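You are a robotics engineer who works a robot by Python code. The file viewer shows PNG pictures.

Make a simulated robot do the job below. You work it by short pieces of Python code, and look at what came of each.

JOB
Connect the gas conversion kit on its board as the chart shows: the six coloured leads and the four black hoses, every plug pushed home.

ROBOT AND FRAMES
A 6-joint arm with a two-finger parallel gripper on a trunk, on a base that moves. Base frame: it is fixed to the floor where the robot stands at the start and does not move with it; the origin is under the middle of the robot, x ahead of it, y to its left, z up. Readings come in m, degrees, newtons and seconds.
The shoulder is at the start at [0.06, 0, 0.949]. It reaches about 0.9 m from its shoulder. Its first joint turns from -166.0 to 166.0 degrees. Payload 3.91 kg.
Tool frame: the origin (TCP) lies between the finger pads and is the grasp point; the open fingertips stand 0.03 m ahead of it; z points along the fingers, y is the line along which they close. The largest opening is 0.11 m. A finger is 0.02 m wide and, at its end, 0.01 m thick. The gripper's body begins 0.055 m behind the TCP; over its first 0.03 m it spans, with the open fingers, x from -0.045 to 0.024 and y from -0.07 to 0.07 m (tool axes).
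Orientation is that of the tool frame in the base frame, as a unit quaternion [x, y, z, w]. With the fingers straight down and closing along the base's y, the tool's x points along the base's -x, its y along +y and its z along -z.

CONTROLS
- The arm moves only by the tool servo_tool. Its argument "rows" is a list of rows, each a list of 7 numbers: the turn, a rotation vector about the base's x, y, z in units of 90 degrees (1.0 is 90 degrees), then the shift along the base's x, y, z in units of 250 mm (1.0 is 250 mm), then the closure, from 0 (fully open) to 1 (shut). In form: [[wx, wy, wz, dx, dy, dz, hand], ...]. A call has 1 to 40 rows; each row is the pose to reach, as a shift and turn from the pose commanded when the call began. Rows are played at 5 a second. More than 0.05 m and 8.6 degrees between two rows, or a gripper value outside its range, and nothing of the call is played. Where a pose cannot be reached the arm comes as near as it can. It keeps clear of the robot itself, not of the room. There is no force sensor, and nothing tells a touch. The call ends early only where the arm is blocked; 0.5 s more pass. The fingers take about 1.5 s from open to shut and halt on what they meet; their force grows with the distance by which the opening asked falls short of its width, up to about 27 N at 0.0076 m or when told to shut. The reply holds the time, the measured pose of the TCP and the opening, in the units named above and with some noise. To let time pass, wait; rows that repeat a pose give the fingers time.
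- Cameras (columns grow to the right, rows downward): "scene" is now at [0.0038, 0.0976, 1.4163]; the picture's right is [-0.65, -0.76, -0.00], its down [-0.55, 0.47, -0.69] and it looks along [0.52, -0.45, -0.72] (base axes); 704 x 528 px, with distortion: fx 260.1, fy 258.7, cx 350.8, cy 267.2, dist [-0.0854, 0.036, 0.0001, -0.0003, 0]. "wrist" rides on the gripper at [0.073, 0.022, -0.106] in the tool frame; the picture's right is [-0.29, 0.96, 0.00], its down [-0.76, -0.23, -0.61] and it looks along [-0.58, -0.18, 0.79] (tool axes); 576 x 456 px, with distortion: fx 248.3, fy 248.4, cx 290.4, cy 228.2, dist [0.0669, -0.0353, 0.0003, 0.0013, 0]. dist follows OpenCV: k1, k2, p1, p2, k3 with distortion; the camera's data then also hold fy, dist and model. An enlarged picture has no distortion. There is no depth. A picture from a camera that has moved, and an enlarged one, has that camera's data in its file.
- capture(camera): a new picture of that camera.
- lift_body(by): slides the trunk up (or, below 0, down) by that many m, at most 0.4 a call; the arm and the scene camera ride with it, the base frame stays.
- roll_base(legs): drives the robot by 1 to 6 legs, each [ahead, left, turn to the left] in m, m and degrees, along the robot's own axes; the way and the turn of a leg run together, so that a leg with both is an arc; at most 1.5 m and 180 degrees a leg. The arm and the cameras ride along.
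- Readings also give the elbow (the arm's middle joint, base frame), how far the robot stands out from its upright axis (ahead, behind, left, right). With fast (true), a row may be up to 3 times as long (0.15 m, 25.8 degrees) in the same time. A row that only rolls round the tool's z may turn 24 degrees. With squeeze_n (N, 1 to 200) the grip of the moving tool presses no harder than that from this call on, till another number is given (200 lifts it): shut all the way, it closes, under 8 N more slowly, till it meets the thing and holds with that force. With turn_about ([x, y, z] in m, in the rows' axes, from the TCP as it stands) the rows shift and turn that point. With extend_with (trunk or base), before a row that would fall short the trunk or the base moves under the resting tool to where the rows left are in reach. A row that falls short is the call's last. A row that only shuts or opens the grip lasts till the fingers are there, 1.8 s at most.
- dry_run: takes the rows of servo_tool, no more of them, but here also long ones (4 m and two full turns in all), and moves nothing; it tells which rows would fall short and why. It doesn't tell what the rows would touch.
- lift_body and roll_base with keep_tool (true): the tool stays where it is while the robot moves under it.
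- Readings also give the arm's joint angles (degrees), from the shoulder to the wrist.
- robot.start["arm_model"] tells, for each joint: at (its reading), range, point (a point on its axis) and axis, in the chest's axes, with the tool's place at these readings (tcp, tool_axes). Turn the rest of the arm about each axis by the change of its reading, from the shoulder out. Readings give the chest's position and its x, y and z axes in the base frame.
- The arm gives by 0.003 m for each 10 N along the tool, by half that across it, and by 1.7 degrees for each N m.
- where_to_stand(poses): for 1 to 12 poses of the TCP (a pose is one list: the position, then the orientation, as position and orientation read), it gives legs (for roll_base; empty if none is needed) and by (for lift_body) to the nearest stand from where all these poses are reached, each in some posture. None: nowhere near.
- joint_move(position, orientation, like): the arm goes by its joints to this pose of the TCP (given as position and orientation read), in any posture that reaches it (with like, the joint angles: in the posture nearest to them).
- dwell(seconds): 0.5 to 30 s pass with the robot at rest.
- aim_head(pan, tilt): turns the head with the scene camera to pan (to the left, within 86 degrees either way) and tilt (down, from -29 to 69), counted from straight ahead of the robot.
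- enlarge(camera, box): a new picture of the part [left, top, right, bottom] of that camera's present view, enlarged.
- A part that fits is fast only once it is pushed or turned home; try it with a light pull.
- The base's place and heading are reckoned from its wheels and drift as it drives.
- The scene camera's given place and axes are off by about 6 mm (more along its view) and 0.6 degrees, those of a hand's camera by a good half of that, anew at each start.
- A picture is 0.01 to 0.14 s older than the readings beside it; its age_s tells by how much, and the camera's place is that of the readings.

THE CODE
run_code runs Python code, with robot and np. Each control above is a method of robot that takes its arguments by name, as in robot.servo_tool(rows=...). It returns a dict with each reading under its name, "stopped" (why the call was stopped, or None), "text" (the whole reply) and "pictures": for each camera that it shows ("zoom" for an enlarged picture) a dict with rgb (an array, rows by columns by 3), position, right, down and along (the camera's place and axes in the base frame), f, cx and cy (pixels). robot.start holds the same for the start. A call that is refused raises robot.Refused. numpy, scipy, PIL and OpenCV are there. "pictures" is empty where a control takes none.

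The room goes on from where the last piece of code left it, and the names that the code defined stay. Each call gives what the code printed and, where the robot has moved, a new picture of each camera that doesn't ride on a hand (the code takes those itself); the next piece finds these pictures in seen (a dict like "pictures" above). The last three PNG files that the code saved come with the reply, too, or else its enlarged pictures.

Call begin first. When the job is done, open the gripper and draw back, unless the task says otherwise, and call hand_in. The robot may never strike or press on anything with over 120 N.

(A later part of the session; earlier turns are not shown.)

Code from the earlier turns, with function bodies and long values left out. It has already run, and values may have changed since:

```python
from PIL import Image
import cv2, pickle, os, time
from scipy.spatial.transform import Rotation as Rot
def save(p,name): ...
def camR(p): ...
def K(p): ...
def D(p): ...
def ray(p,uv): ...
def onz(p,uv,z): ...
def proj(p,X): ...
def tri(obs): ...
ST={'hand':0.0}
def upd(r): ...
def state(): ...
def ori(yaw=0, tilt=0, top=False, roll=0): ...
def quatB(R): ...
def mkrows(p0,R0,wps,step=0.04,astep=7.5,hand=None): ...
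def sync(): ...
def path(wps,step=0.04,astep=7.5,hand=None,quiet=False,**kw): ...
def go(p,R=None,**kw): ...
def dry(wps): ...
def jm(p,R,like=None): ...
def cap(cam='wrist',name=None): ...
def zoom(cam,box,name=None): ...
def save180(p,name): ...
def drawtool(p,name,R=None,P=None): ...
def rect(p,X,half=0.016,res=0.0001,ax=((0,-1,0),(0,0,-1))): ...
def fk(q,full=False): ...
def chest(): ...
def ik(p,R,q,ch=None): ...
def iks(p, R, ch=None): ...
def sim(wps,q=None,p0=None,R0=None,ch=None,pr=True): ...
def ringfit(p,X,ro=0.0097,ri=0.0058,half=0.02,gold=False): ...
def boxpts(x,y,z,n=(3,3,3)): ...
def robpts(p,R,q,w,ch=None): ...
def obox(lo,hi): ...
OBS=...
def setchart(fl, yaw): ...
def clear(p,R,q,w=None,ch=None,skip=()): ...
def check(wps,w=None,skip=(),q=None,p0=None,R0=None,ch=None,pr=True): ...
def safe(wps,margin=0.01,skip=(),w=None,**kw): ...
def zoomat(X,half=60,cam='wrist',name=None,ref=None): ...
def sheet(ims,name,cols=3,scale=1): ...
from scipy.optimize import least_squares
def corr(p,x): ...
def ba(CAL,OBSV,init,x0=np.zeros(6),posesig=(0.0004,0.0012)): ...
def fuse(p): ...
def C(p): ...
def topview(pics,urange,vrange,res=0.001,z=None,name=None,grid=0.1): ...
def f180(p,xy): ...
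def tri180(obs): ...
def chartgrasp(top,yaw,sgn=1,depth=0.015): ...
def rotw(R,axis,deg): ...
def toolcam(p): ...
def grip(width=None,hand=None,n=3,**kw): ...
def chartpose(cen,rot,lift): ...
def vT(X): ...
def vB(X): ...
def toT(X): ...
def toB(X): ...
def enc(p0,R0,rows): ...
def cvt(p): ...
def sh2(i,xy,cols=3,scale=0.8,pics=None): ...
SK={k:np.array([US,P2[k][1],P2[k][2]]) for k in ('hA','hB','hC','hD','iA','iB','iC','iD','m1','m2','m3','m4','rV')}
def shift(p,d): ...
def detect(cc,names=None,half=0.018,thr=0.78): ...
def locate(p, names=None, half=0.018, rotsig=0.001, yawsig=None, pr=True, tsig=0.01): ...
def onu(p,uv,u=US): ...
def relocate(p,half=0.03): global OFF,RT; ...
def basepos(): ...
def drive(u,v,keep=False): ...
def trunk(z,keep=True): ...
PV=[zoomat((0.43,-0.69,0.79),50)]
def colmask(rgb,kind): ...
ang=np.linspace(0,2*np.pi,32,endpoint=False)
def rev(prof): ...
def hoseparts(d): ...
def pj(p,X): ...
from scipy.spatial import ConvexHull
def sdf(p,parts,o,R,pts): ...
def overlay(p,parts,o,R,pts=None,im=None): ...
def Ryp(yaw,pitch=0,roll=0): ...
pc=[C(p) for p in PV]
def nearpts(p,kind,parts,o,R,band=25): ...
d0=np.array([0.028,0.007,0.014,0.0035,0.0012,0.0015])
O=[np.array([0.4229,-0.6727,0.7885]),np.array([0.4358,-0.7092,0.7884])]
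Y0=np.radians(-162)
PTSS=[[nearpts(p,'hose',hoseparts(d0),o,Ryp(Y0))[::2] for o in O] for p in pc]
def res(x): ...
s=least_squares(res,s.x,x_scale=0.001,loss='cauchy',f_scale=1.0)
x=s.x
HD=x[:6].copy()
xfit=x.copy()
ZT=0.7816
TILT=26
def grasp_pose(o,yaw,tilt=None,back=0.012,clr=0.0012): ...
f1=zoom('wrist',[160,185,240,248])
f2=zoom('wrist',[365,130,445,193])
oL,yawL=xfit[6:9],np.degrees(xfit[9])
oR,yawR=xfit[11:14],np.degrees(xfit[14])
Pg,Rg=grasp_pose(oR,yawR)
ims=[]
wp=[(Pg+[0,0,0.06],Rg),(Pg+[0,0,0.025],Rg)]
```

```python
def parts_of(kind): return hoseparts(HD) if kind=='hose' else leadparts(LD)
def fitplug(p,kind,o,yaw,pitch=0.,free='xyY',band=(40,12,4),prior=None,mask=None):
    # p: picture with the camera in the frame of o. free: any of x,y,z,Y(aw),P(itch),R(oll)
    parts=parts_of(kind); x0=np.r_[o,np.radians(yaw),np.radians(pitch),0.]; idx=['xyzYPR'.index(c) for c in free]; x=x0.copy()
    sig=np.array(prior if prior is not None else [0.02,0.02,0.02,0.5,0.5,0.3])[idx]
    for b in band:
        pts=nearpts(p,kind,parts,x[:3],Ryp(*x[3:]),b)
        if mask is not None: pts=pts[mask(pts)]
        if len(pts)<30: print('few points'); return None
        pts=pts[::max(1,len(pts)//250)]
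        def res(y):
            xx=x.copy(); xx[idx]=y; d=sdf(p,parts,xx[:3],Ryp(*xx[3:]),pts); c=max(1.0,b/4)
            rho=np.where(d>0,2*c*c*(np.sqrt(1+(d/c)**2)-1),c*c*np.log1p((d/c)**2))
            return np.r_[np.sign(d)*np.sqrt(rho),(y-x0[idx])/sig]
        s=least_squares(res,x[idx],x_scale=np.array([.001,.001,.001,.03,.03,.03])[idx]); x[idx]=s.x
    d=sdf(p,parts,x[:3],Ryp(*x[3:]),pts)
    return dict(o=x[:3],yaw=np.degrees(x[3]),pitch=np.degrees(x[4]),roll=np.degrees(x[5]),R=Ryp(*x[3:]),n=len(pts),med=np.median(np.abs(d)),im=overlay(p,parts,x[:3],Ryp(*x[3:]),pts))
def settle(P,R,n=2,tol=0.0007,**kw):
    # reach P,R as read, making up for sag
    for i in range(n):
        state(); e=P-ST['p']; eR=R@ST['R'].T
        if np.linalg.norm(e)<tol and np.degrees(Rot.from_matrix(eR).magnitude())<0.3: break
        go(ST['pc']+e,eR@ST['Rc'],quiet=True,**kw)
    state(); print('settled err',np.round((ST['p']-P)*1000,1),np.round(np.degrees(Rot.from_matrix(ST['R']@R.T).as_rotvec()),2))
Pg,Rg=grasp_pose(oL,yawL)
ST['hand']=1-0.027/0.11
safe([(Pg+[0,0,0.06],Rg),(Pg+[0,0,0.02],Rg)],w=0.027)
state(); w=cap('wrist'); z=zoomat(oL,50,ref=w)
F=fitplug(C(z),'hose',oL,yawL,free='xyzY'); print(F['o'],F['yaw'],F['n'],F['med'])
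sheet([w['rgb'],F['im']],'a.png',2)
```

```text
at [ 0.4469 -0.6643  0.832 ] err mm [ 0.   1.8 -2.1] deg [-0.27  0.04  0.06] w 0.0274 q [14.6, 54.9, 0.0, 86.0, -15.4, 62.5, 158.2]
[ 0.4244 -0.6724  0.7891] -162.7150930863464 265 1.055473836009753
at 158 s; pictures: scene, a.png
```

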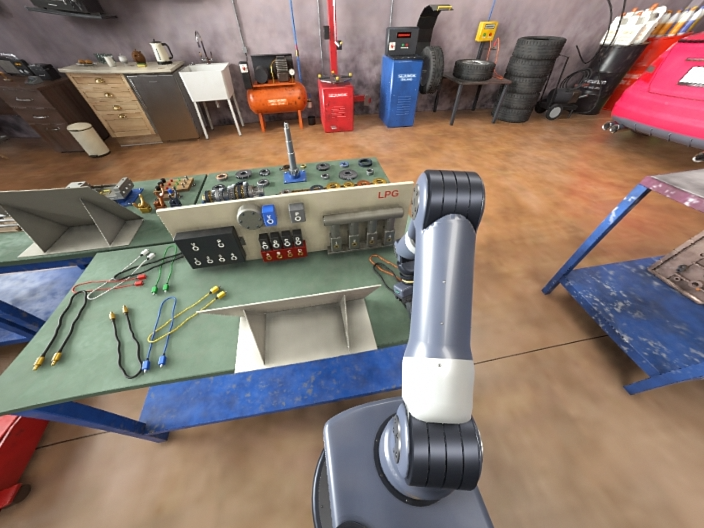

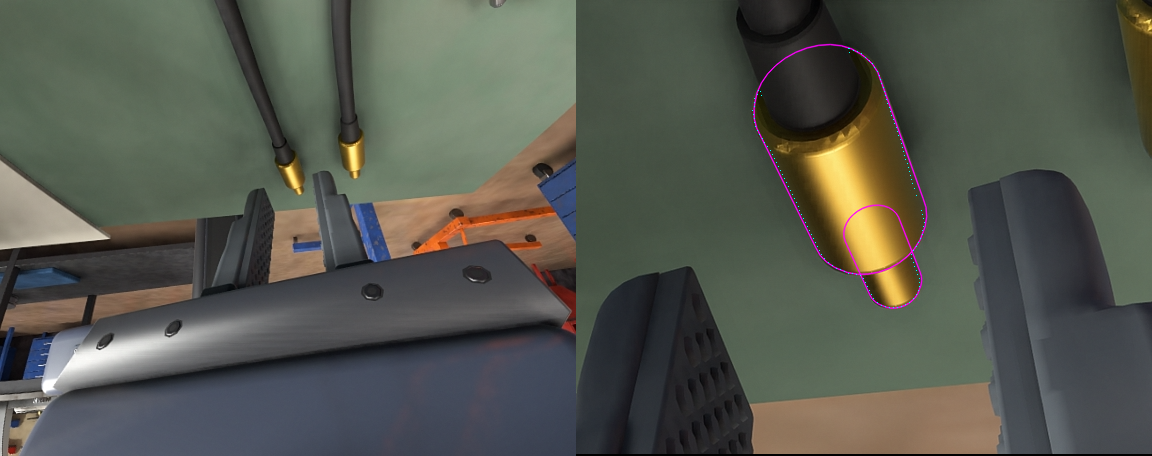

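```python
Pg,Rg=grasp_pose((oL+F['o'])/2,yawL)
go(ST['pc']+[0,0,-0.010],step=0.005); settle(Pg+[0,0,0.006],Rg)
go(ST['pc']+[0,0,-0.006],step=0.002); state(); print(ST['p']-Pg)
HB=[258,140,348,211]
z0=zoom('wrist',HB)
grip(hand=1.0,n=4); state(); print(ST['w'],ST['p']-Pg)
z1=zoom('wrist',HB)
go(ST['pc']+[0,0,0.04],step=0.01); state()
z2_=zoom('wrist',HB)
sheet([z0['rgb'],z1['rgb'],z2_['rgb']],'a.png',3,0.85)
```

```text
at [ 0.4462 -0.6643  0.8242] err mm [-0.7  1.8  0.1] deg [-0.27  0.04  0.06] w 0.0274 q [14.7, 56.0, 0.0, 85.9, -15.5, 61.5, 158.4]
settled err [ 1.3 -0.7 -0.2] [ 0.25 -0.02  0.07]
at [ 0.4465 -0.6649  0.8139] err mm [-0.6  1.8 -0.3] deg [0.23 0.01 0.2 ] w 0.0274 q [15.0, 57.4, 0.0, 85.3, -15.3, 60.7, 158.0]
[-0.0013  0.0006 -0.0002]
0.0124 [-0.0014  0.001   0.0002]
at [ 0.4466 -0.6655  0.8533] err mm [-0.5  1.2 -0.9] deg [-0.09  0.28 -0.22] w 0.0124 q [14.9, 52.2, 0.0, 86.2, -14.8, 65.0, 157.3]
at 167 s; pictures: scene, a.png
```

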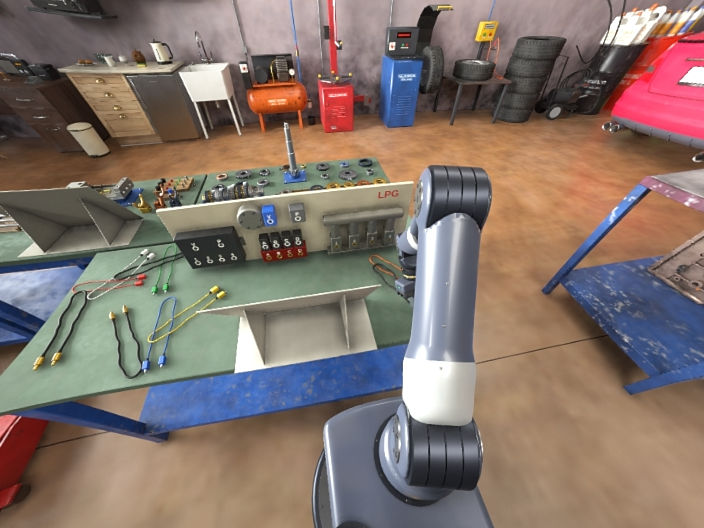

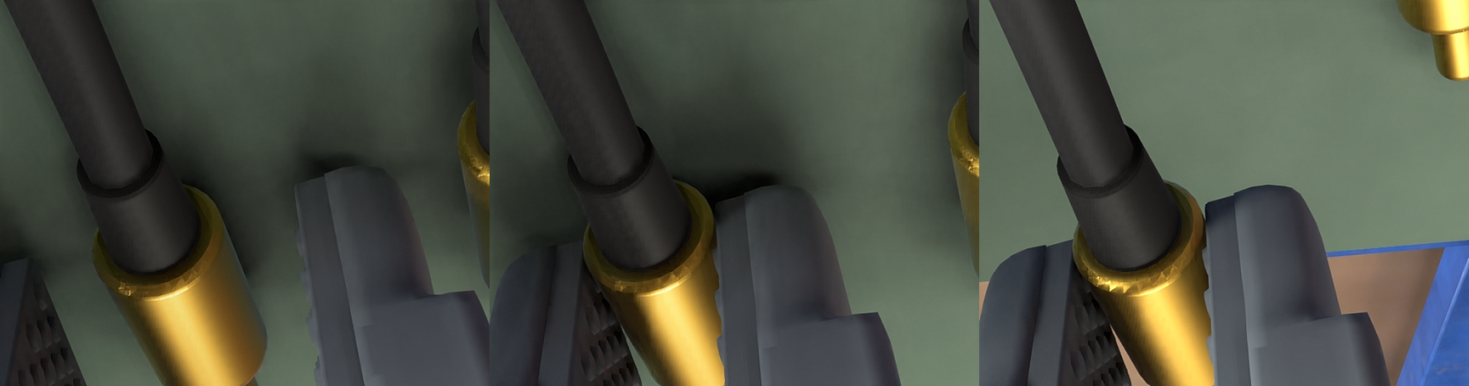

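```python
HB=[255,160,351,236]
z=zoom('wrist',HB)
# nominal plug in the 'level' tool frame L: origin TCP, axes as T when the tool has yaw 0 and tilt TILT
def levelcam(p,tilt=None):
    R0=ori(0,TILT if tilt is None else tilt); q=toolcam(p)
    for k in('position','right','down','along'): q[k]=R0@q[k]
    return q
oN=Ryp(np.radians(yawL)).T@(np.array([*oL[:2],ZT+HD[1]])-Pg); oN[1]=0; print(oN)
F=fitplug(levelcam(z),'hose',oN,0,free='xyzP',prior=[0.003,0.0005,0.003,0.01,0.1,0.1],band=(20,8,4)); print(F['o'],F['pitch'],F['n'],F['med'])
sheet([overlay(levelcam(z),parts_of('hose'),oN,np.eye(3)),F['im']],'a.png',2)
```

```text
[ 0.026   0.     -0.0258]
[ 0.0233 -0.0005 -0.0251] 1.1823932383862172 288 1.0385813855022121
at 167 s; pictures: a.png
```

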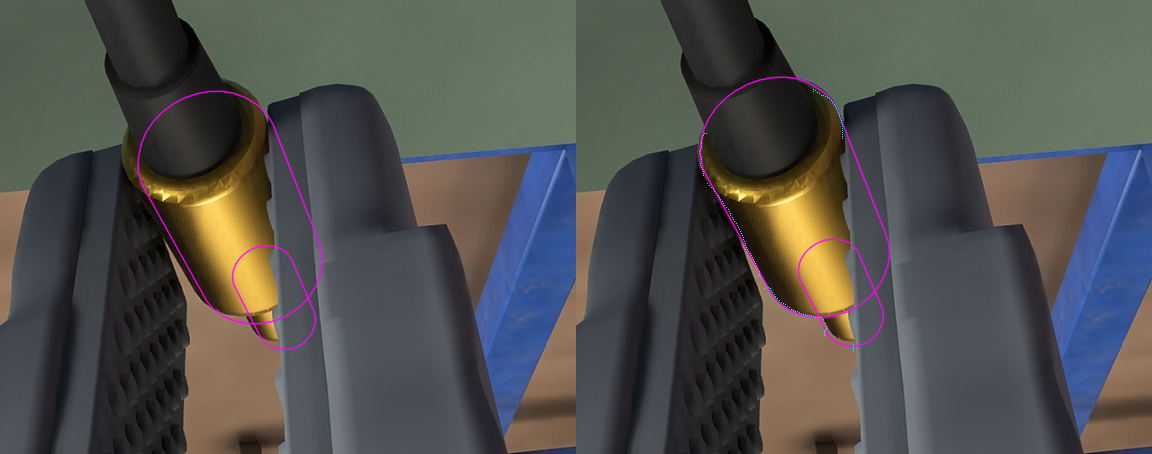

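```python
HREF=z
robot.aim_head(pan=-15,tilt=48)
wp=[((0.52,-0.67,0.93),ori(-140,TILT)),((0.60,-0.68,0.97),ori(-80,TILT))]
wp2=[((0.66,-0.62,0.95),ori(0,TILT)),((0.69,-0.5315,0.89),ori(0,TILT))]
check(wp+wp2)
safe(wp,step=0.02,astep=6); s_a=zoom('scene',[300,190,500,340])
safe(wp2,step=0.02,astep=6); state(); s_b=zoom('scene',[300,190,500,340])
w=cap('wrist'); z=zoom('wrist',HB)
sheet([s_a['rgb'],s_b['rgb'],w['rgb'],z['rgb']],'a.png',2,0.85)
```

```text
sim ok maxerr 0.0000 min [  1.  42.   0.  74. -30.  26. -19.] max [ 15.  53.   0.  86.  10.  75. 157.] end [ 1. 53.  0. 74.  2. 26. -3.] maxstep 7.0
  clear mm [('fing-man', 53), ('fing-table', 54), ('body-man', 59), ('body-chart', 63)]
at [ 0.6    -0.681   0.9687] err mm [-0.  -1.  -1.3] deg [-0.26  0.19 -0.01] w 0.0124 q [8.1, 44.2, 0.0, 75.0, -30.3, 56.2, 87.9]
at [ 0.69   -0.5301  0.8903] err mm [-0.   1.4  0.3] deg [-0.13 -0.12 -0.06] w 0.0124 q [1.3, 53.3, 0.0, 74.5, 1.4, 25.9, -2.5]
at 178 s; pictures: scene, a.png
```

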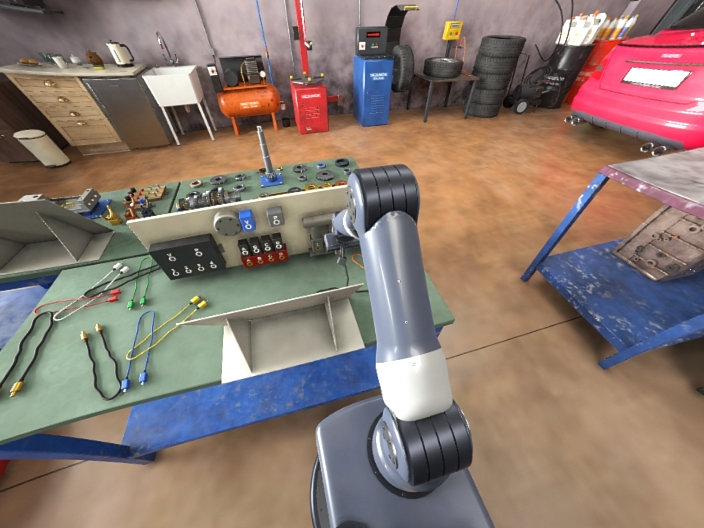

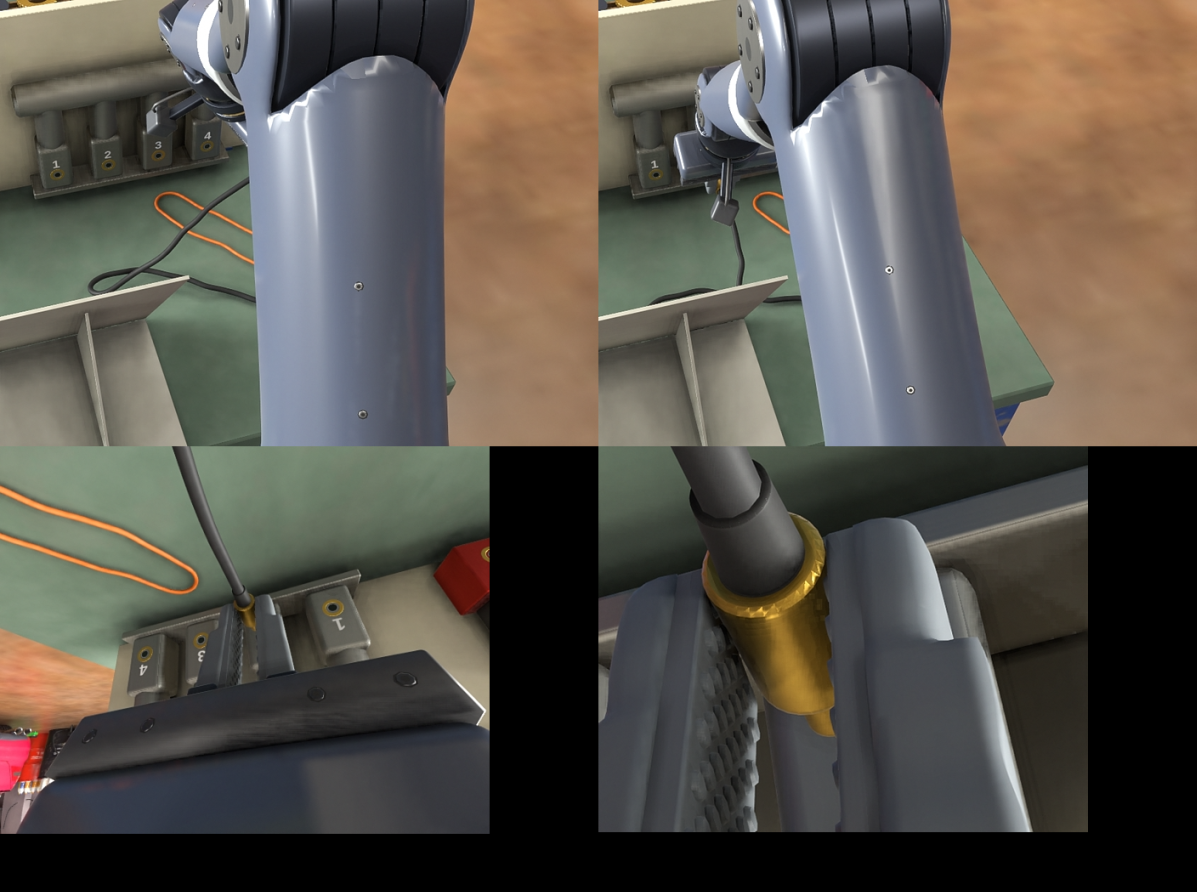

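```python
def colmask(rgb,kind):
    f=cv2.GaussianBlur(rgb.astype(np.float32),(0,0),1.0); r,g,b=f[...,0],f[...,1],f[...,2]; s=f.sum(2)+30
    if kind=='hose': m=((r-b)/s>0.10)&(r>g*0.98)&(g>0.55*r)
    elif kind=='yellow': m=((r-b)/s>0.16)&(r>g*0.95)
    elif kind=='orange': m=((r-b)/s>0.16)&(r>g*1.1)
    elif kind=='red': m=((r-g)/s>0.14)
    elif kind=='blue': m=((b-r)/s>0.14)
    elif kind=='green': m=((g-r)/s>0.16)&((g-b)/s>0.1)
    elif kind=='white': m=(f.min(2)>140)&((f.max(2)-f.min(2))<30)
    m=cv2.morphologyEx(m.astype(np.uint8),cv2.MORPH_CLOSE,np.ones((5,5),np.uint8))
    cs,_=cv2.findContours(m,cv2.RETR_EXTERNAL,cv2.CHAIN_APPROX_NONE)
    return [c[:,0].astype(float) for c in cs if len(c)>40]
IH={}
def inhand(kind,z=None,o0=None,pitch0=0,pr=True):
    z=z or zoom('wrist',HB); o0=np.array([0.0245,-0.0004,-0.0255]) if o0 is None else o0
    F=fitplug(levelcam(z),kind,o0,0,pitch0,free='xyzPY',prior=[0.002,0.0003,0.002,0.01,0.1,0.1],band=(20,8,3))
    R0=ori(0,TILT); Lp=HD[2] if kind=='hose' else LD[3]
    IH.update(kind=kind,o=R0.T@F['o'],ax=R0.T@F['R'][:,0],Lp=Lp,F=F,z=z)
    if pr: print('in hand',np.round(F['o']*1000,1),'pitch %.1f yaw %.1f med %.2f'%(F['pitch'],F['yaw'],F['med']),'tip',np.round((F['o']+Lp*F['R'][:,0])*1000,1))
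    return F
F0=inhand('hose',HREF); F1=inhand('hose',z)
def truetool(q):
    tc=toolcam(q); R=camR(q)@camR(tc).T; return q['position']-R@tc['position'],R
WB=[120,20,450,280]
def plugnow(names=None,pr=True):
    state(); p=zoom('wrist',WB); o=locate(p,names,pr=pr); q=o[0]; P,R=truetool(q)
    return P+R@(IH['o']+IH['Lp']*IH['ax']),R@IH['ax'],P,R,q
def align(k,gap,n=4,tol=0.00025,dz=0.,dv=0.):
    tgt=SK[k]+[-gap,dv,dz]; names=[a for a in SK if a!=k]
    for i in range(n):
        tip,ax,P,R,q=plugnow(names,pr=(i==0)); e=tgt-tip; rv=np.cross(ax,[1,0,0])
        print(' tip err mm',np.round(-e*1000,2),'axis deg',np.round(np.degrees(ax[1:]),2))
        if np.linalg.norm(e[1:])<tol and abs(e[0])<0.001 and np.linalg.norm(rv)<0.008: break
        if i==n-1: break
        Rr=Rot.from_rotvec(rv).as_matrix() if np.linalg.norm(rv)>0.006 else np.eye(3)
        Pn=tgt+Rr@(P-tip)
        go(ST['pc']+(Pn-P),Rr@ST['Rc'],step=0.012,quiet=True)
    return q
q=align('m2',0.015,n=3)
q=align('m2',0.003,n=5)
z=zoom('wrist',HB); F2=inhand('hose',z)
sheet([F0['im'],F1['im'],q['rgb'],F2['im']],'a.png',2,0.9)
```

```text
in hand [ 21.4  -0.9 -22.7] pitch 3.2 yaw -2.2 med 0.93 tip [ 34.1  -1.4 -21.9]
in hand [ 19.9  -0.  -23.4] pitch -1.0 yaw -0.6 med 0.62 tip [ 32.6  -0.1 -23.6]
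locate ['m1', 'm4'] shift mm [ 1.4 -1.2 -0.1] deg [-0. -0. -0.] rms px 0.00
 tip err mm [-35.    -0.65  30.62] axis deg [-0.54 -0.83]
 tip err mm [-0.18  0.27  0.6 ] axis deg [-0.27 -0.02]
 tip err mm [-0.48 -0.21 -0.4 ] axis deg [-0.26 -0.02]
locate ['m1', 'm3', 'm4'] shift mm [ 0.4 -0.5  0.6] deg [ 0. -0. -0.] rms px 0.07
 tip err mm [-12.46  -0.2   -0.32] axis deg [-0.26 -0.01]
 tip err mm [-2.48 -0.04 -0.77] axis deg [-0.26 -0.45]
 tip err mm [-2.48  0.01 -0.75] axis deg [ 0.16 -0.65]
 tip err mm [-2.53 -0.02 -0.71] axis deg [ 0.04 -0.54]
 tip err mm [-2.48  0.02 -0.75] axis deg [ 0.06 -0.21]
in hand [ 20.2  -0.8 -22.2] pitch 2.6 yaw -2.5 med 0.82 tip [ 32.9  -1.3 -21.7]
at 186 s; pictures: scene, a.png
```

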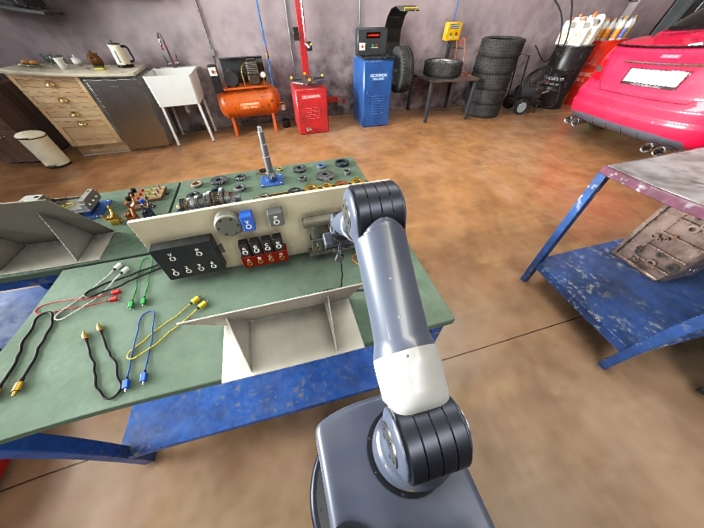

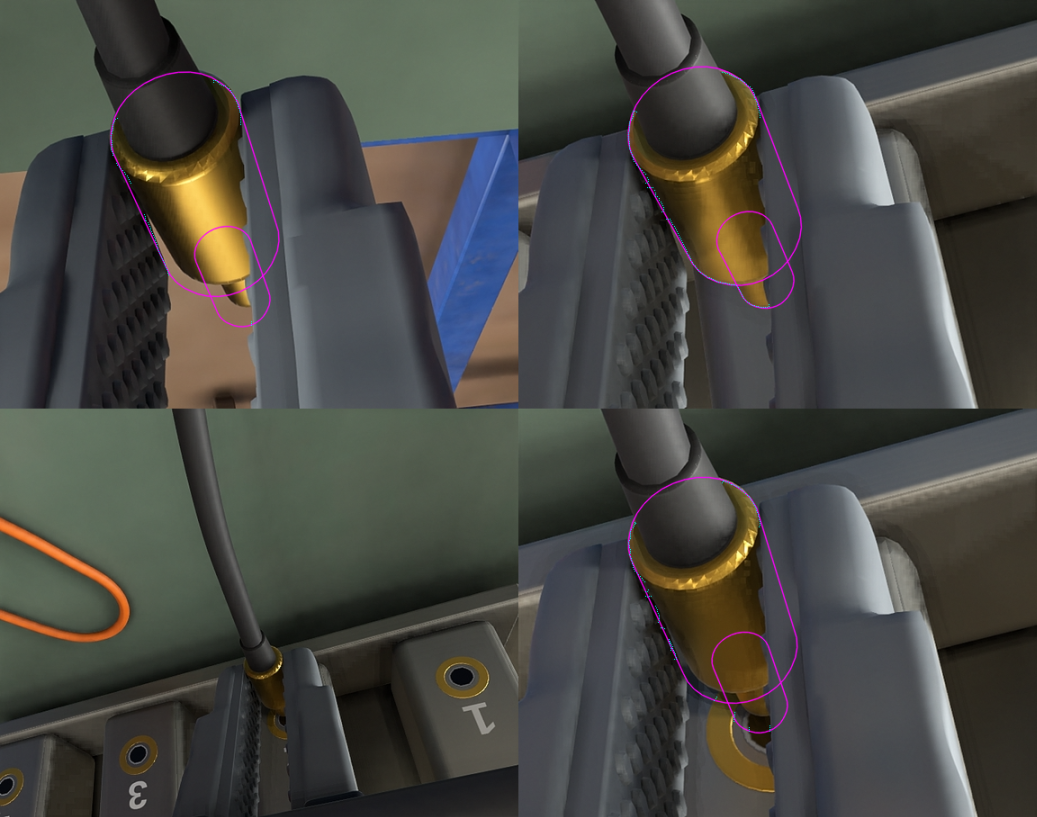

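```python
print('cmd - read',ST['pc']-ST['p'])
zc=z; qc=q
go(ST['pc']+[-0.02,0,0],step=0.005); state()
z=zoom('wrist',HB)
for zz in (-0.0245,-0.0255,-0.0265):
    for im_ in (z,):
        F=fitplug(levelcam(im_),'hose',np.array([0.0245,-0.0004,zz]),0,0,free='xyP',prior=[0.003,0.001,0.002,0.01,0.1,0.1],band=(8,4,3))
        print(zz,np.round(F['o']*1000,2),F['pitch'],F['med'])
Image.fromarray(cv2.resize(np.hstack([z['rgb'][40:400,80:380],F['im'][40:400,80:380]]),None,fx=2,fy=2,interpolation=cv2.INTER_CUBIC)).save('a.png')
print(z['f'],z['cx'],z['cy'])
```

```text
cmd - read [0.0093 0.     0.0024]
at [ 0.7242 -0.5314  0.8602] err mm [ 0.  -0.2  0.3] deg [0.01 0.   0.11] w 0.0124 q [1.3, 60.0, 0.0, 68.0, 2.2, 23.4, -3.8]
-0.0245 [ 23.33  -0.25 -24.5 ] 0.49967414010342726 0.8528109502078287
-0.0255 [ 23.39  -0.67 -25.5 ] 1.4609941859382334 0.8387748790253227
-0.0265 [ 24.89  -1.04 -26.5 ] 1.8602213451868714 1.0183350673107903
1492.1 213.1 407.4
at 188 s; pictures: scene, a.png
```

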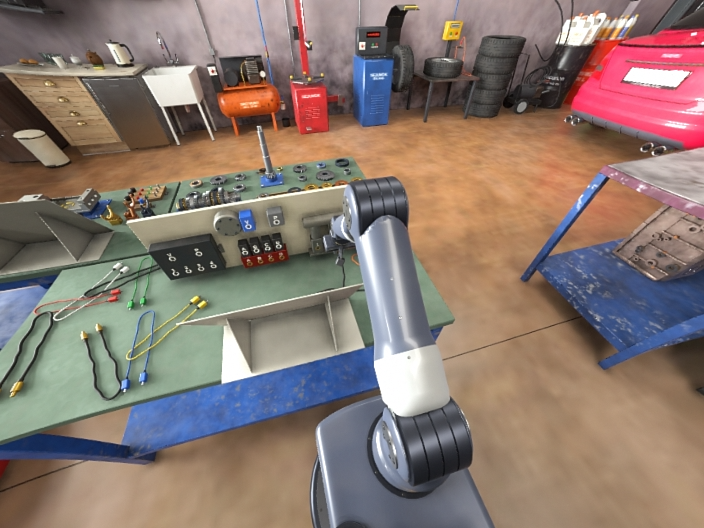

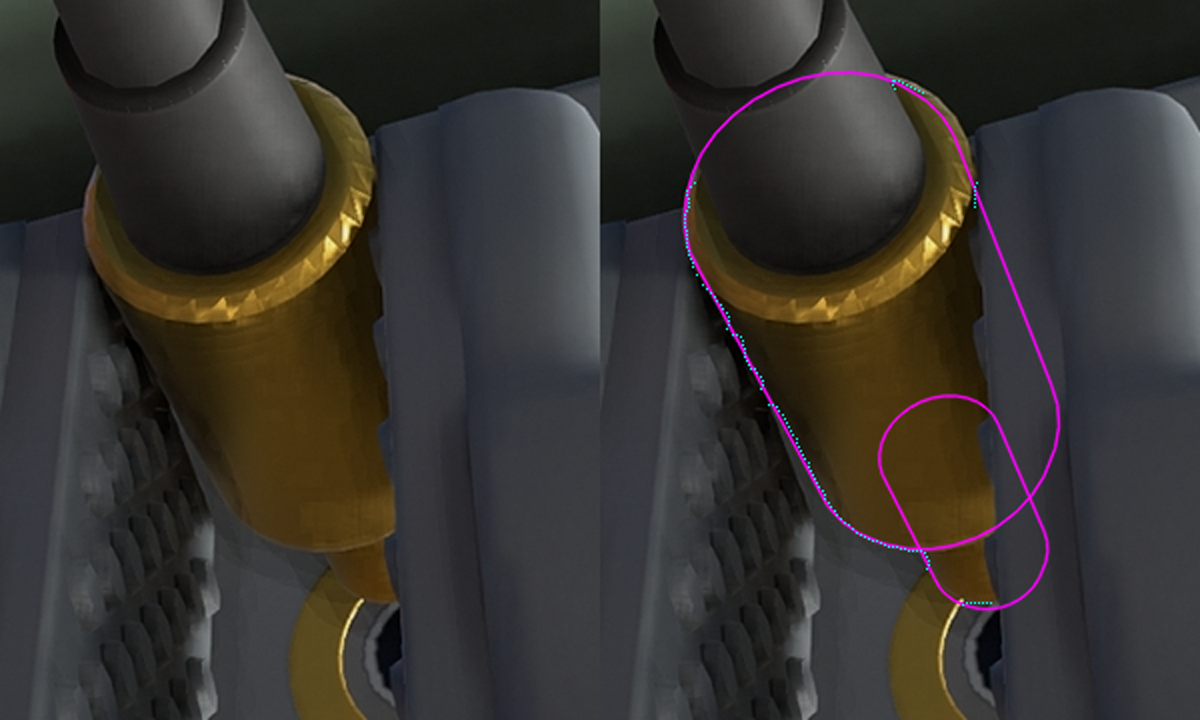

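```python
from scipy.ndimage import map_coordinates, gaussian_filter1d
def fingerparts(w):
    out=[]
    for s_ in (1,-1):
        out.append(boxpts((-0.0103,0.0103),(s_*(w/2-0.0002),s_*(w/2+0.0105)),(0.0302,-0.06),(2,2,2)))
        out.append(boxpts((-0.0125,0.0125),(s_*(w/2+0.002),s_*(w/2+0.018)),(0.003,-0.06),(2,2,2)))
    return out
def hullmask(p,P_,grow=0):
    H,W=p['rgb'].shape[:2]; m=np.zeros((H,W),np.uint8); uv=pj(p,P_); h=ConvexHull(uv)
    cv2.fillConvexPoly(m,np.round(np.clip(uv[h.vertices],-2e4,2e4)).astype(np.int32),1)
    return cv2.dilate(m,np.ones((2*grow+1,2*grow+1),np.uint8)) if grow else m
def silpts(p,parts,o,R,ds=3):
    hs=[];P_=[];N_=[];I_=[]
    for k,part in enumerate(parts):
        uv=pj(p,part@R.T+o); h=ConvexHull(uv); hs.append(h); V=uv[h.vertices]; V=np.r_[V,V[:1]]
        L=np.r_[0,np.cumsum(np.linalg.norm(np.diff(V,axis=0),axis=1))]; t=np.arange(0,L[-1],ds)
        pts=np.c_[np.interp(t,L,V[:,0]),np.interp(t,L,V[:,1])]
        tg=np.roll(pts,-1,0)-np.roll(pts,1,0); tg/=np.linalg.norm(tg,axis=1,keepdims=True)+1e-9
        P_.append(pts);N_.append(np.c_[tg[:,1],-tg[:,0]]);I_.append(np.full(len(pts),k))
    P_,N_,I_=map(np.concatenate,(P_,N_,I_)); keep=np.ones(len(P_),bool)
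    for k,h in enumerate(hs): keep&=(I_==k)|((P_@h.equations[:,:2].T+h.equations[:,2]).max(1)>3)
    return P_[keep],N_[keep],I_[keep]
def edgepts(p,parts,o,R,rng=6,occ=None,use=None,thr=0.02):
    P_,N_,I_=silpts(p,parts,o,R); H,W=p['rgb'].shape[:2]
    k=(P_[:,0]>rng+2)&(P_[:,0]<W-rng-3)&(P_[:,1]>rng+2)&(P_[:,1]<H-rng-3)
    if use is not None: k&=np.isin(I_,use)
    P_,N_=P_[k],N_[k]
    if occ is not None:
        k=occ[P_[:,1].astype(int),P_[:,0].astype(int)]==0; P_,N_=P_[k],N_[k]
    f=np.log(p['rgb'].astype(np.float32)+25); t=np.arange(-rng-2,rng+2.01,0.5); T_=np.c_[-N_[:,1],N_[:,0]]; prof=0
    for a_ in (-2,-1,0,1,2):
        S=P_[:,None]+t[None,:,None]*N_[:,None]+a_*T_[:,None]
        prof=prof+np.stack([map_coordinates(f[...,c],[S[...,1],S[...,0]],order=1,mode='nearest') for c in range(3)],-1)/5
    g=np.linalg.norm(gaussian_filter1d(prof,1.6,axis=1,order=1),axis=2)*2
    g2=(g*np.exp(-0.5*(t/(1.2*rng))**2))[:,4:-4]; j=g2.argmax(1)+4; n=np.arange(len(j))
    den=g[n,j-1]-2*g[n,j]+g[n,j+1]; dj=np.clip(0.5*(g[n,j-1]-g[n,j+1])/np.where(np.abs(den)<1e-9,-1,den),-1,1)
    ok=(g[n,j]>thr)&(j>4)&(j<len(t)-5)
    return (P_+(t[j]+0.5*dj)[:,None]*N_)[ok]
def sdf0(p,parts,o,R,pts): return sdf(p,parts,o,R,pts)-0.5
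def boot(d): return rev([(-d[0],0.0055),(-d[0]-0.012,0.0047)])
x=xfit.copy()
for it in range(3):
    PTSS=[]
    for i,p in enumerate(pc):
        q=shift(p,x[16+3*i:19+3*i]); row=[]
        for j in range(2):
            y=x[6+5*j:11+5*j]; R_=Ryp(y[3],y[4])
            row.append(edgepts(q,hoseparts(x[:6]),y[:3],R_,5,occ=hullmask(q,boot(x[:6])@R_.T+y[:3],4)))
        PTSS.append(row)
    def res(x):
        parts=hoseparts(x[:6]); out=[]
        for i,p in enumerate(pc):
            q=shift(p,x[16+3*i:19+3*i])
            for j in range(2):
                y=x[6+5*j:11+5*j]; out.append(sdf0(q,parts,y[:3],Ryp(y[3],y[4]),PTSS[i][j]))
        return np.r_[np.concatenate(out),x[16:]/0.0005*1.0]
    s=least_squares(res,x,x_scale=0.001,loss='cauchy',f_scale=1.0); x=s.x
    print('dims mm',x[:6]*1000,x[8],x[13],np.median(np.abs(s.fun)))
ims=[]
for i in (0,1):
    q=shift(pc[i],x[16+3*i:19+3*i]); im=q['rgb'].copy()
    for j in range(2):
        for u,v in PTSS[i][j]: im[int(round(v)),int(round(u))]=(255,0,255)
    ims.append(im)
sheet(ims,'a.png',2,1.3)
```

```text
dims mm [23.3665  6.7755 12.8665  3.3376  0.9291  1.2389] 0.7882152010445803 0.7879920329611019 0.3783528124200899
dims mm [23.2043  6.7791 12.9175  3.3403  0.8468  1.2576] 0.7882108489071957 0.7879631167840986 0.34775477328960847
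dims mm [23.2551  6.78   12.8932  3.3405  0.8723  1.2344] 0.788214937558257 0.7879617194116008 0.3533910053492093
at 188 s; pictures: a.png
```

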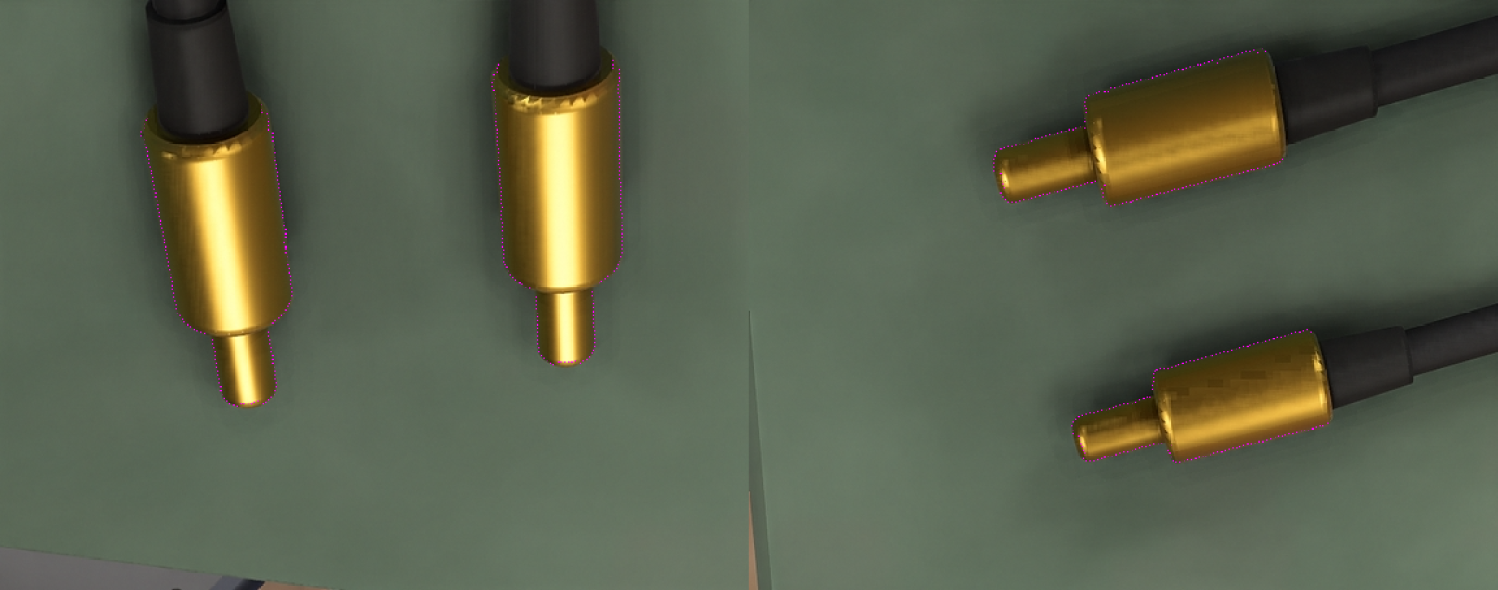

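```python
HD=np.array([0.0236,0.0068,0.0129,0.00335,0.0010,0.0012])
def fitedge(p,kind,o,yaw=0,pitch=0,roll=0,free='xyzP',prior=None,x0=None,rngs=(10,5,3),occ=None,use=None):
    parts=parts_of(kind); x=np.r_[o,np.radians([yaw,pitch,roll])]; x0=x.copy() if x0 is None else x0; idx=['xyzYPR'.index(c) for c in free]
    sig=np.array(prior if prior is not None else [0.02,0.02,0.02,0.5,0.5,0.3])[idx]
    for rng in rngs:
        R_=Ryp(*x[3:]); oc=hullmask(p,bootof(kind)@R_.T+x[:3],5)
        if occ is not None: oc=oc|occ
        pts=edgepts(p,parts,x[:3],R_,rng,oc,use)
        if len(pts)<15: print('few edge points'); return None
        c=max(0.7,rng/4)
        def res(y):
            xx=x.copy(); xx[idx]=y; d=sdf0(p,parts,xx[:3],Ryp(*xx[3:]),pts)
            return np.r_[np.sign(d)*np.sqrt(c*c*np.log1p((d/c)**2))/2,(y-x0[idx])/sig]
        s=least_squares(res,x[idx],x_scale=np.array([.001,.001,.001,.03,.03,.03])[idx]); x[idx]=s.x
    d=sdf0(p,parts,x[:3],Ryp(*x[3:]),pts); im=overlay(p,parts,x[:3],Ryp(*x[3:]))
    for u,v in pts: im[int(round(v)),int(round(u))]=(0,255,255)
    return dict(o=x[:3],yaw=np.degrees(x[3]),pitch=np.degrees(x[4]),roll=np.degrees(x[5]),R=Ryp(*x[3:]),n=len(pts),med=np.median(np.abs(d)),im=im)
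def bootof(kind): return boot(HD) if kind=='hose' else rev([(-LD[0],0.0045),(-LD[0]-0.011,0.003)])
def fingocc(z):
    tc=toolcam(z); w_=z['w']; return hullmask(tc,fingerparts(w_)[0],3)|hullmask(tc,fingerparts(w_)[1],3)
ims=[]
for im_ in (HREF,z,zc):
    F=fitedge(levelcam(im_),'hose',np.array([0.0233,-0.0005,-0.025]),free='xyzPY',prior=[0.02,0.02,0.02,0.02,0.2,0.1],occ=fingocc(im_),rngs=(8,5,3,3))
    print(np.round(F['o']*1000,2),F['pitch'],F['yaw'],F['n'],F['med'])
    ims.append(F['im'])
Pc,Rc_=truetool(qc); zq=toolcam(zc)
for r_ in (0.0035,0.0058,0.0097):
    X=(SK['m2']+np.c_[0*ang,r_*np.cos(ang),r_*np.sin(ang)]-Pc)@Rc_
    cv2.polylines(ims[2],[np.round(pj(zq,X)*16).astype(np.int32)],True,(0,255,0),1,cv2.LINE_AA,4)
Image.fromarray(cv2.resize(np.hstack([ims[0][50:440,100:360],ims[2][50:440,100:360],zc['rgb'][50:440,100:360]]),None,fx=1.9,fy=1.9,interpolation=cv2.INTER_CUBIC)).save('a.png')
```

```text
[ 21.92  -0.17 -24.77] -0.29843932257569017 0.3691818201353297 91 0.1699323758831497
[ 21.78  -0.52 -25.05] -0.4413430577663153 -0.6032176665368242 89 0.43687396735656847
[ 21.21  -0.33 -24.4 ] -0.3396480439444346 -0.5503988524752799 89 0.19614207027154507
at 188 s; pictures: a.png
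```

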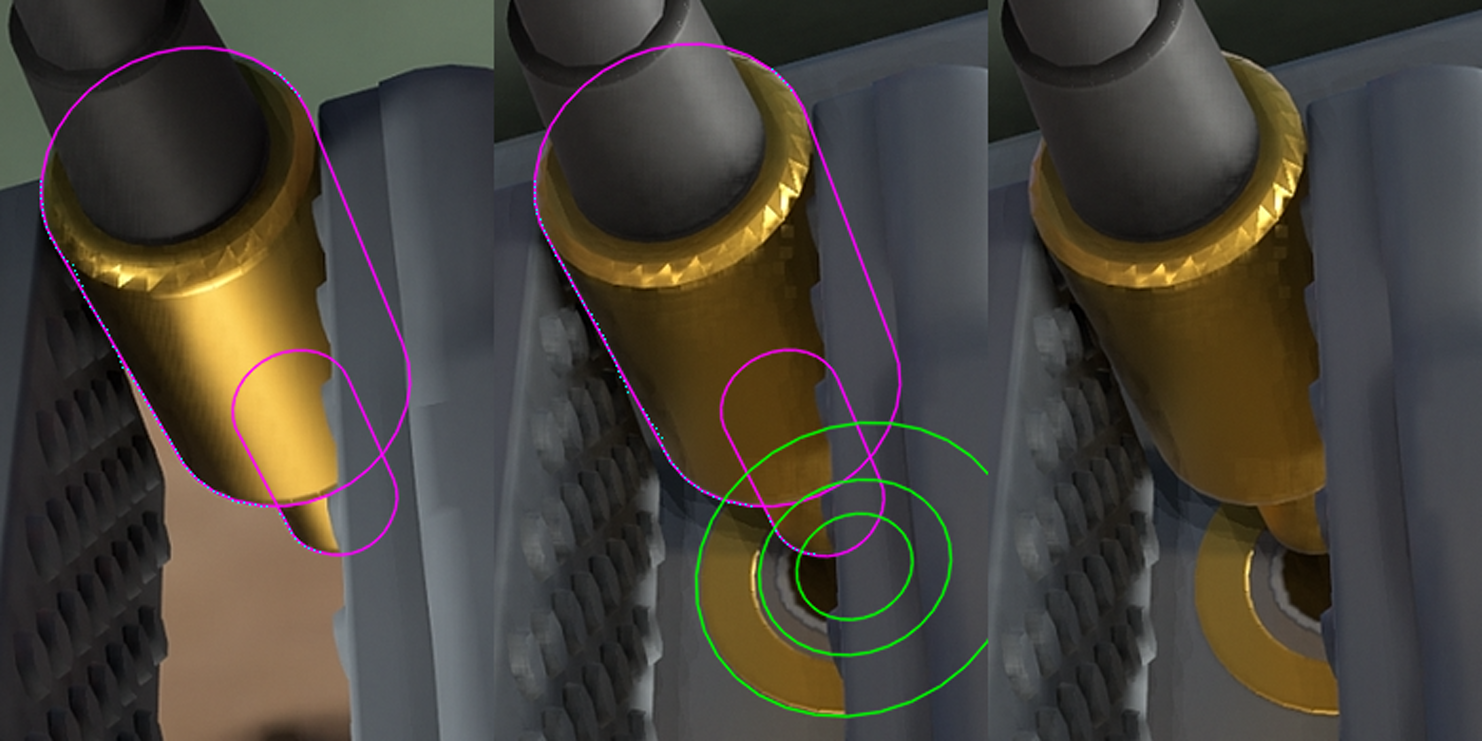

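```python
HD=HD*1.014
def inhand(kind,z=None,o0=None,pitch0=0,pr=True):
    z=z or zoom('wrist',HB); o0=np.array([0.0240,-0.0006,-0.0258]) if o0 is None else o0
    F=fitedge(levelcam(z),kind,o0,0,pitch0,free='xyzPY',prior=[0.001,0.0003,0.001,0.01,0.05,0.1],occ=fingocc(z),rngs=(14,8,5,3,3))
    R0=ori(0,TILT); Lp=HD[2] if kind=='hose' else LD[3]
    IH.update(kind=kind,o=R0.T@F['o'],ax=R0.T@F['R'][:,0],Lp=Lp,F=F,z=z)
    if pr: print('in hand',np.round(F['o']*1000,1),'pitch %.1f yaw %.1f n %d med %.2f'%(F['pitch'],F['yaw'],F['n'],F['med']),'tip',np.round((F['o']+Lp*F['R'][:,0])*1000,1))
    return F
for im_ in (HREF,zc,z): inhand('hose',im_)
def align(k,gap,n=4,tol=0.00025,dz=0.,dv=0.):
    tgt=SK[k]+[-gap,dv,dz]; names=[a for a in SK if a!=k]
    for i in range(n):
        tip,ax,P,R,q=plugnow(names,pr=(i==0)); e=tgt-tip; rv=np.cross(ax,[1,0,0])
        print(' tip err mm',np.round(-e*1000,2),'axis deg',np.round(np.degrees(ax[1:]),2),'cmd-read',np.round((ST['pc']-ST['p'])*1000,1))
        if np.linalg.norm(e[1:])<tol and abs(e[0])<0.0012 and np.linalg.norm(rv)<0.008: break
        if i==n-1: break
        if (ST['pc']-ST['p'])[0]>0.0035: raise RuntimeError('touching?')
        Rr=Rot.from_rotvec(rv).as_matrix() if np.linalg.norm(rv)>0.006 else np.eye(3)
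        Pn=tgt+Rr@(P-tip)
        go(ST['pc']+(Pn-P),Rr@ST['Rc'],step=0.012,quiet=True)
    ST['tip0']=tip.copy(); ST['adv']=0.
    return q
def push(k,d,step=0.002):
    go(ST['pc']+[d,0,0],step=step,quiet=True); ST['adv']+=d
    tip,ax,P,R,q=plugnow([a for a in SK if a!=k],pr=False)
    lag=ST['tip0'][0]+ST['adv']-tip[0]
    print(' tip-socket mm',np.round((tip-SK[k])*1000,2),'lag %.1f'%(lag*1000),'axis',np.round(np.degrees(ax[1:]),2),'cmd-read',np.round((ST['pc']-ST['p'])*1000,1))
    return lag,tip-SK[k]
q=align('m2',0.006,n=5)
za=zoom('wrist',HB)
push('m2',0.004); push('m2',0.002); lag,_=push('m2',0.002)
zb=zoom('wrist',HB)
sheet([za['rgb'],zb['rgb']],'a.png',2,1.1)
```

```text
in hand [ 23.8  -0.5 -26. ] pitch -0.3 yaw 0.3 n 91 med 0.16 tip [ 36.9  -0.4 -26.1]
in hand [ 23.3  -0.7 -25.7] pitch -0.1 yaw -0.4 n 93 med 0.30 tip [ 36.4  -0.8 -25.8]
in hand [ 23.6  -0.6 -26.1] pitch -0.3 yaw -0.1 n 92 med 0.32 tip [ 36.7  -0.7 -26.2]
locate ['m1', 'm3', 'm4'] shift mm [ 0.4 -0.2 -0.4] deg [-0.    0.   -0.01] rms px 0.12
 tip err mm [-5.63 -0.21 -0.52] axis deg [0.5 2.2] cmd-read [-0.   0.2 -0.2]
 tip err mm [-0.36 -0.1  -0.42] axis deg [-0.08  0.14] cmd-read [ 1.  -0.   1.8]
 tip err mm [-0.71 -0.55  0.65] axis deg [-0.06  0.13] cmd-read [ 2.4 -0.8  0.6]
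 tip err mm [ 0.35  0.82 -0.39] axis deg [-0.09  0.06] cmd-read [ 1.5 -0.7  1.8]
 tip err mm [ 0.74 -0.26 -0.28] axis deg [-0.06  0.11] cmd-read [ 1.3 -1.1  3.3]
 tip-socket mm [-0.67 -0.36  0.04] lag -0.6 axis [-0.07  0.15] cmd-read [ 0.9 -0.6  1. ]
 tip-socket mm [1.12 0.31 1.04] lag -0.4 axis [ 0.08 -0.01] cmd-read [ 1.4 -2.2 -0.2]
 tip-socket mm [2.08 0.3  0.96] lag 0.7 axis [-0.05 -0.04] cmd-read [ 1.6 -1.7  1.1]
at 196 s; pictures: scene, a.png
```

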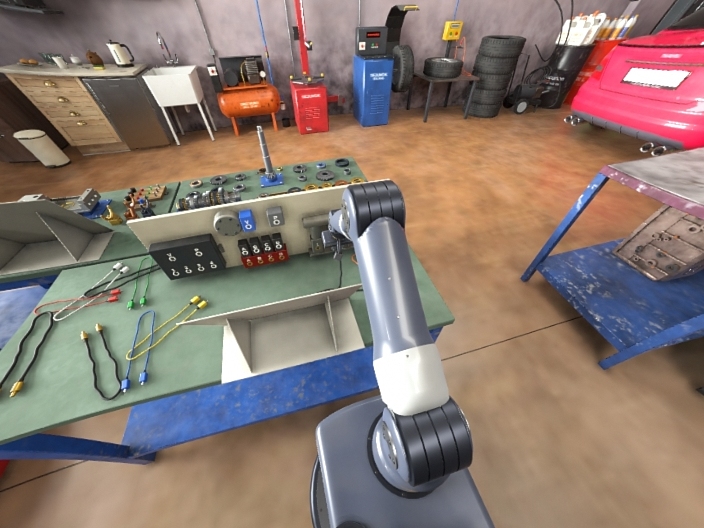

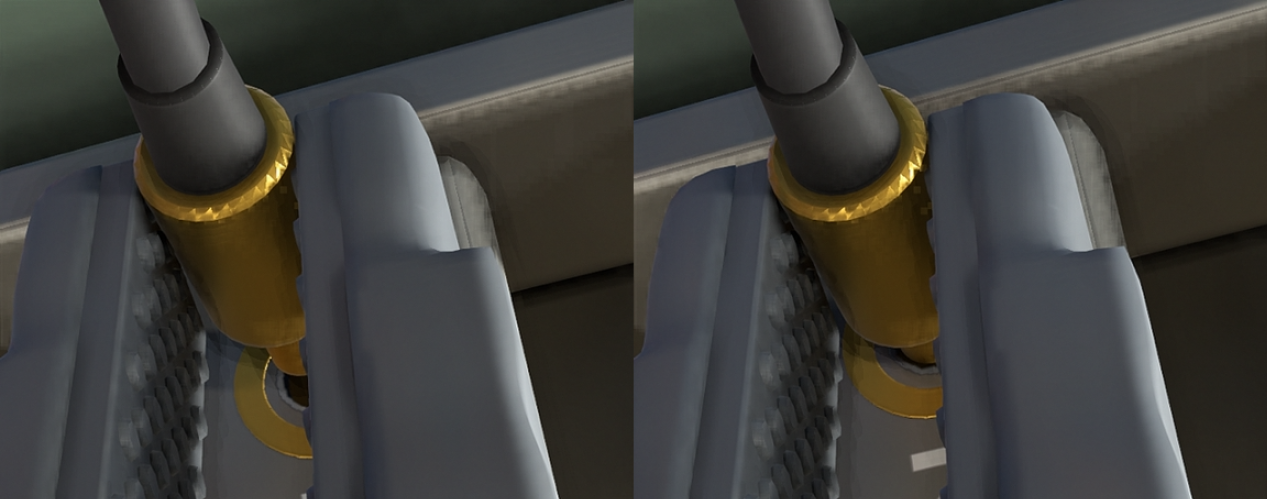

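```python
ims=[]
for i in range(8):
    lag,e=push('m2',0.002)
    if lag>0.0035: break
zb=zoom('wrist',HB); inhand('hose',zb)
sheet([zb['rgb'],cap('wrist')['rgb']],'a.png',2,1.1)
```

```text
tip-socket mm [2.86 0.35 0.97] lag 1.9 axis [-0.13 -0.18] cmd-read [ 2.7 -1.7 -0.1]
 tip-socket mm [5.17 0.33 0.91] lag 1.6 axis [-0.09  0.04] cmd-read [ 1.6 -1.3 -0.3]
 tip-socket mm [5.67 0.31 0.96] lag 3.1 axis [ 0.01 -0.25] cmd-read [ 3.5 -1.5 -0.8]
 tip-socket mm [6.86 0.34 0.97] lag 3.9 axis [-0.15 -0.52] cmd-read [ 3.8 -1.  -0.2]
in hand [ 23.5  -0.7 -25.8] pitch 0.4 yaw -0.3 n 86 med 0.16 tip [ 36.6  -0.7 -25.7]
at 201 s; pictures: scene, a.png
```

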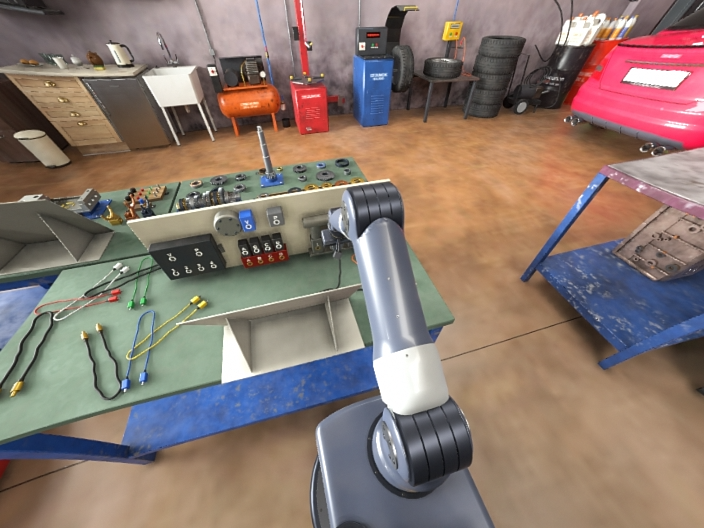

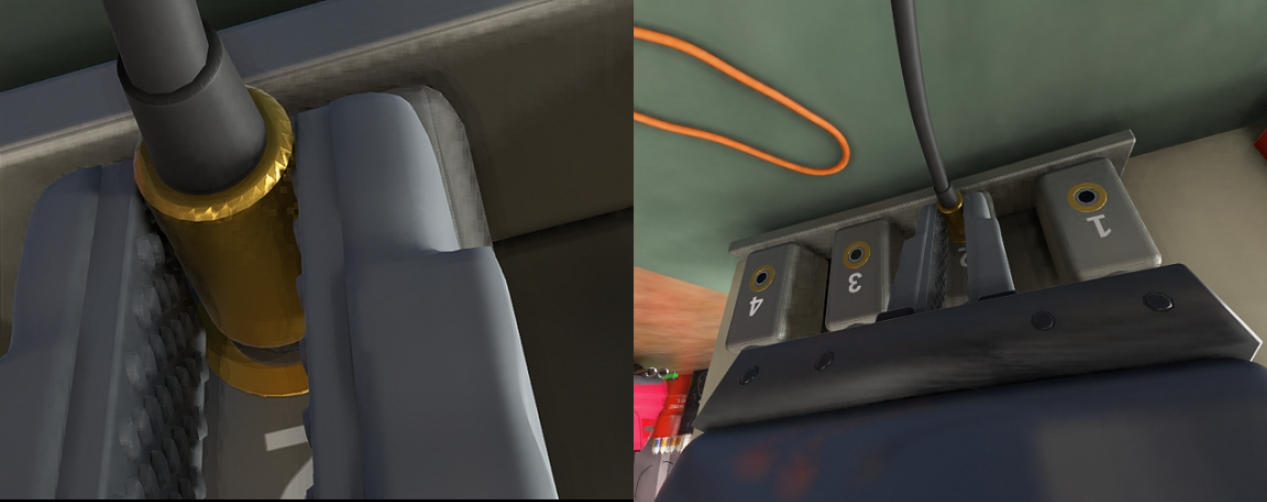

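```python
for i in range(8):
    lag,e=push('m2',0.0015)
    if lag>0.0065: break
zb=zoom('wrist',HB); inhand('hose',zb)
sheet([zb['rgb'],IH['F']['im']],'a.png',2,1.1)
```

```text
tip-socket mm [7.08 0.27 1.35] lag 5.2 axis [-0.28  0.14] cmd-read [ 4.9 -1.  -0.2]
 tip-socket mm [9.47 0.27 1.41] lag 4.3 axis [-0.25  0.17] cmd-read [4.2 0.3 0.2]
 tip-socket mm [11.1   0.28  1.29] lag 4.1 axis [-0.29  0.23] cmd-read [ 3.5 -1.4 -0.3]
 tip-socket mm [11.57  0.23  1.24] lag 5.2 axis [-0.22  0.01] cmd-read [ 5.5 -1.3 -1. ]
 tip-socket mm [11.54  0.25  1.19] lag 6.7 axis [-0.16 -0.08] cmd-read [ 7.  -1.3 -1. ]
in hand [ 23.4  -0.7 -25.7] pitch 0.6 yaw -0.3 n 92 med 0.20 tip [ 36.5  -0.7 -25.5]
at 206 s; pictures: scene, a.png
```

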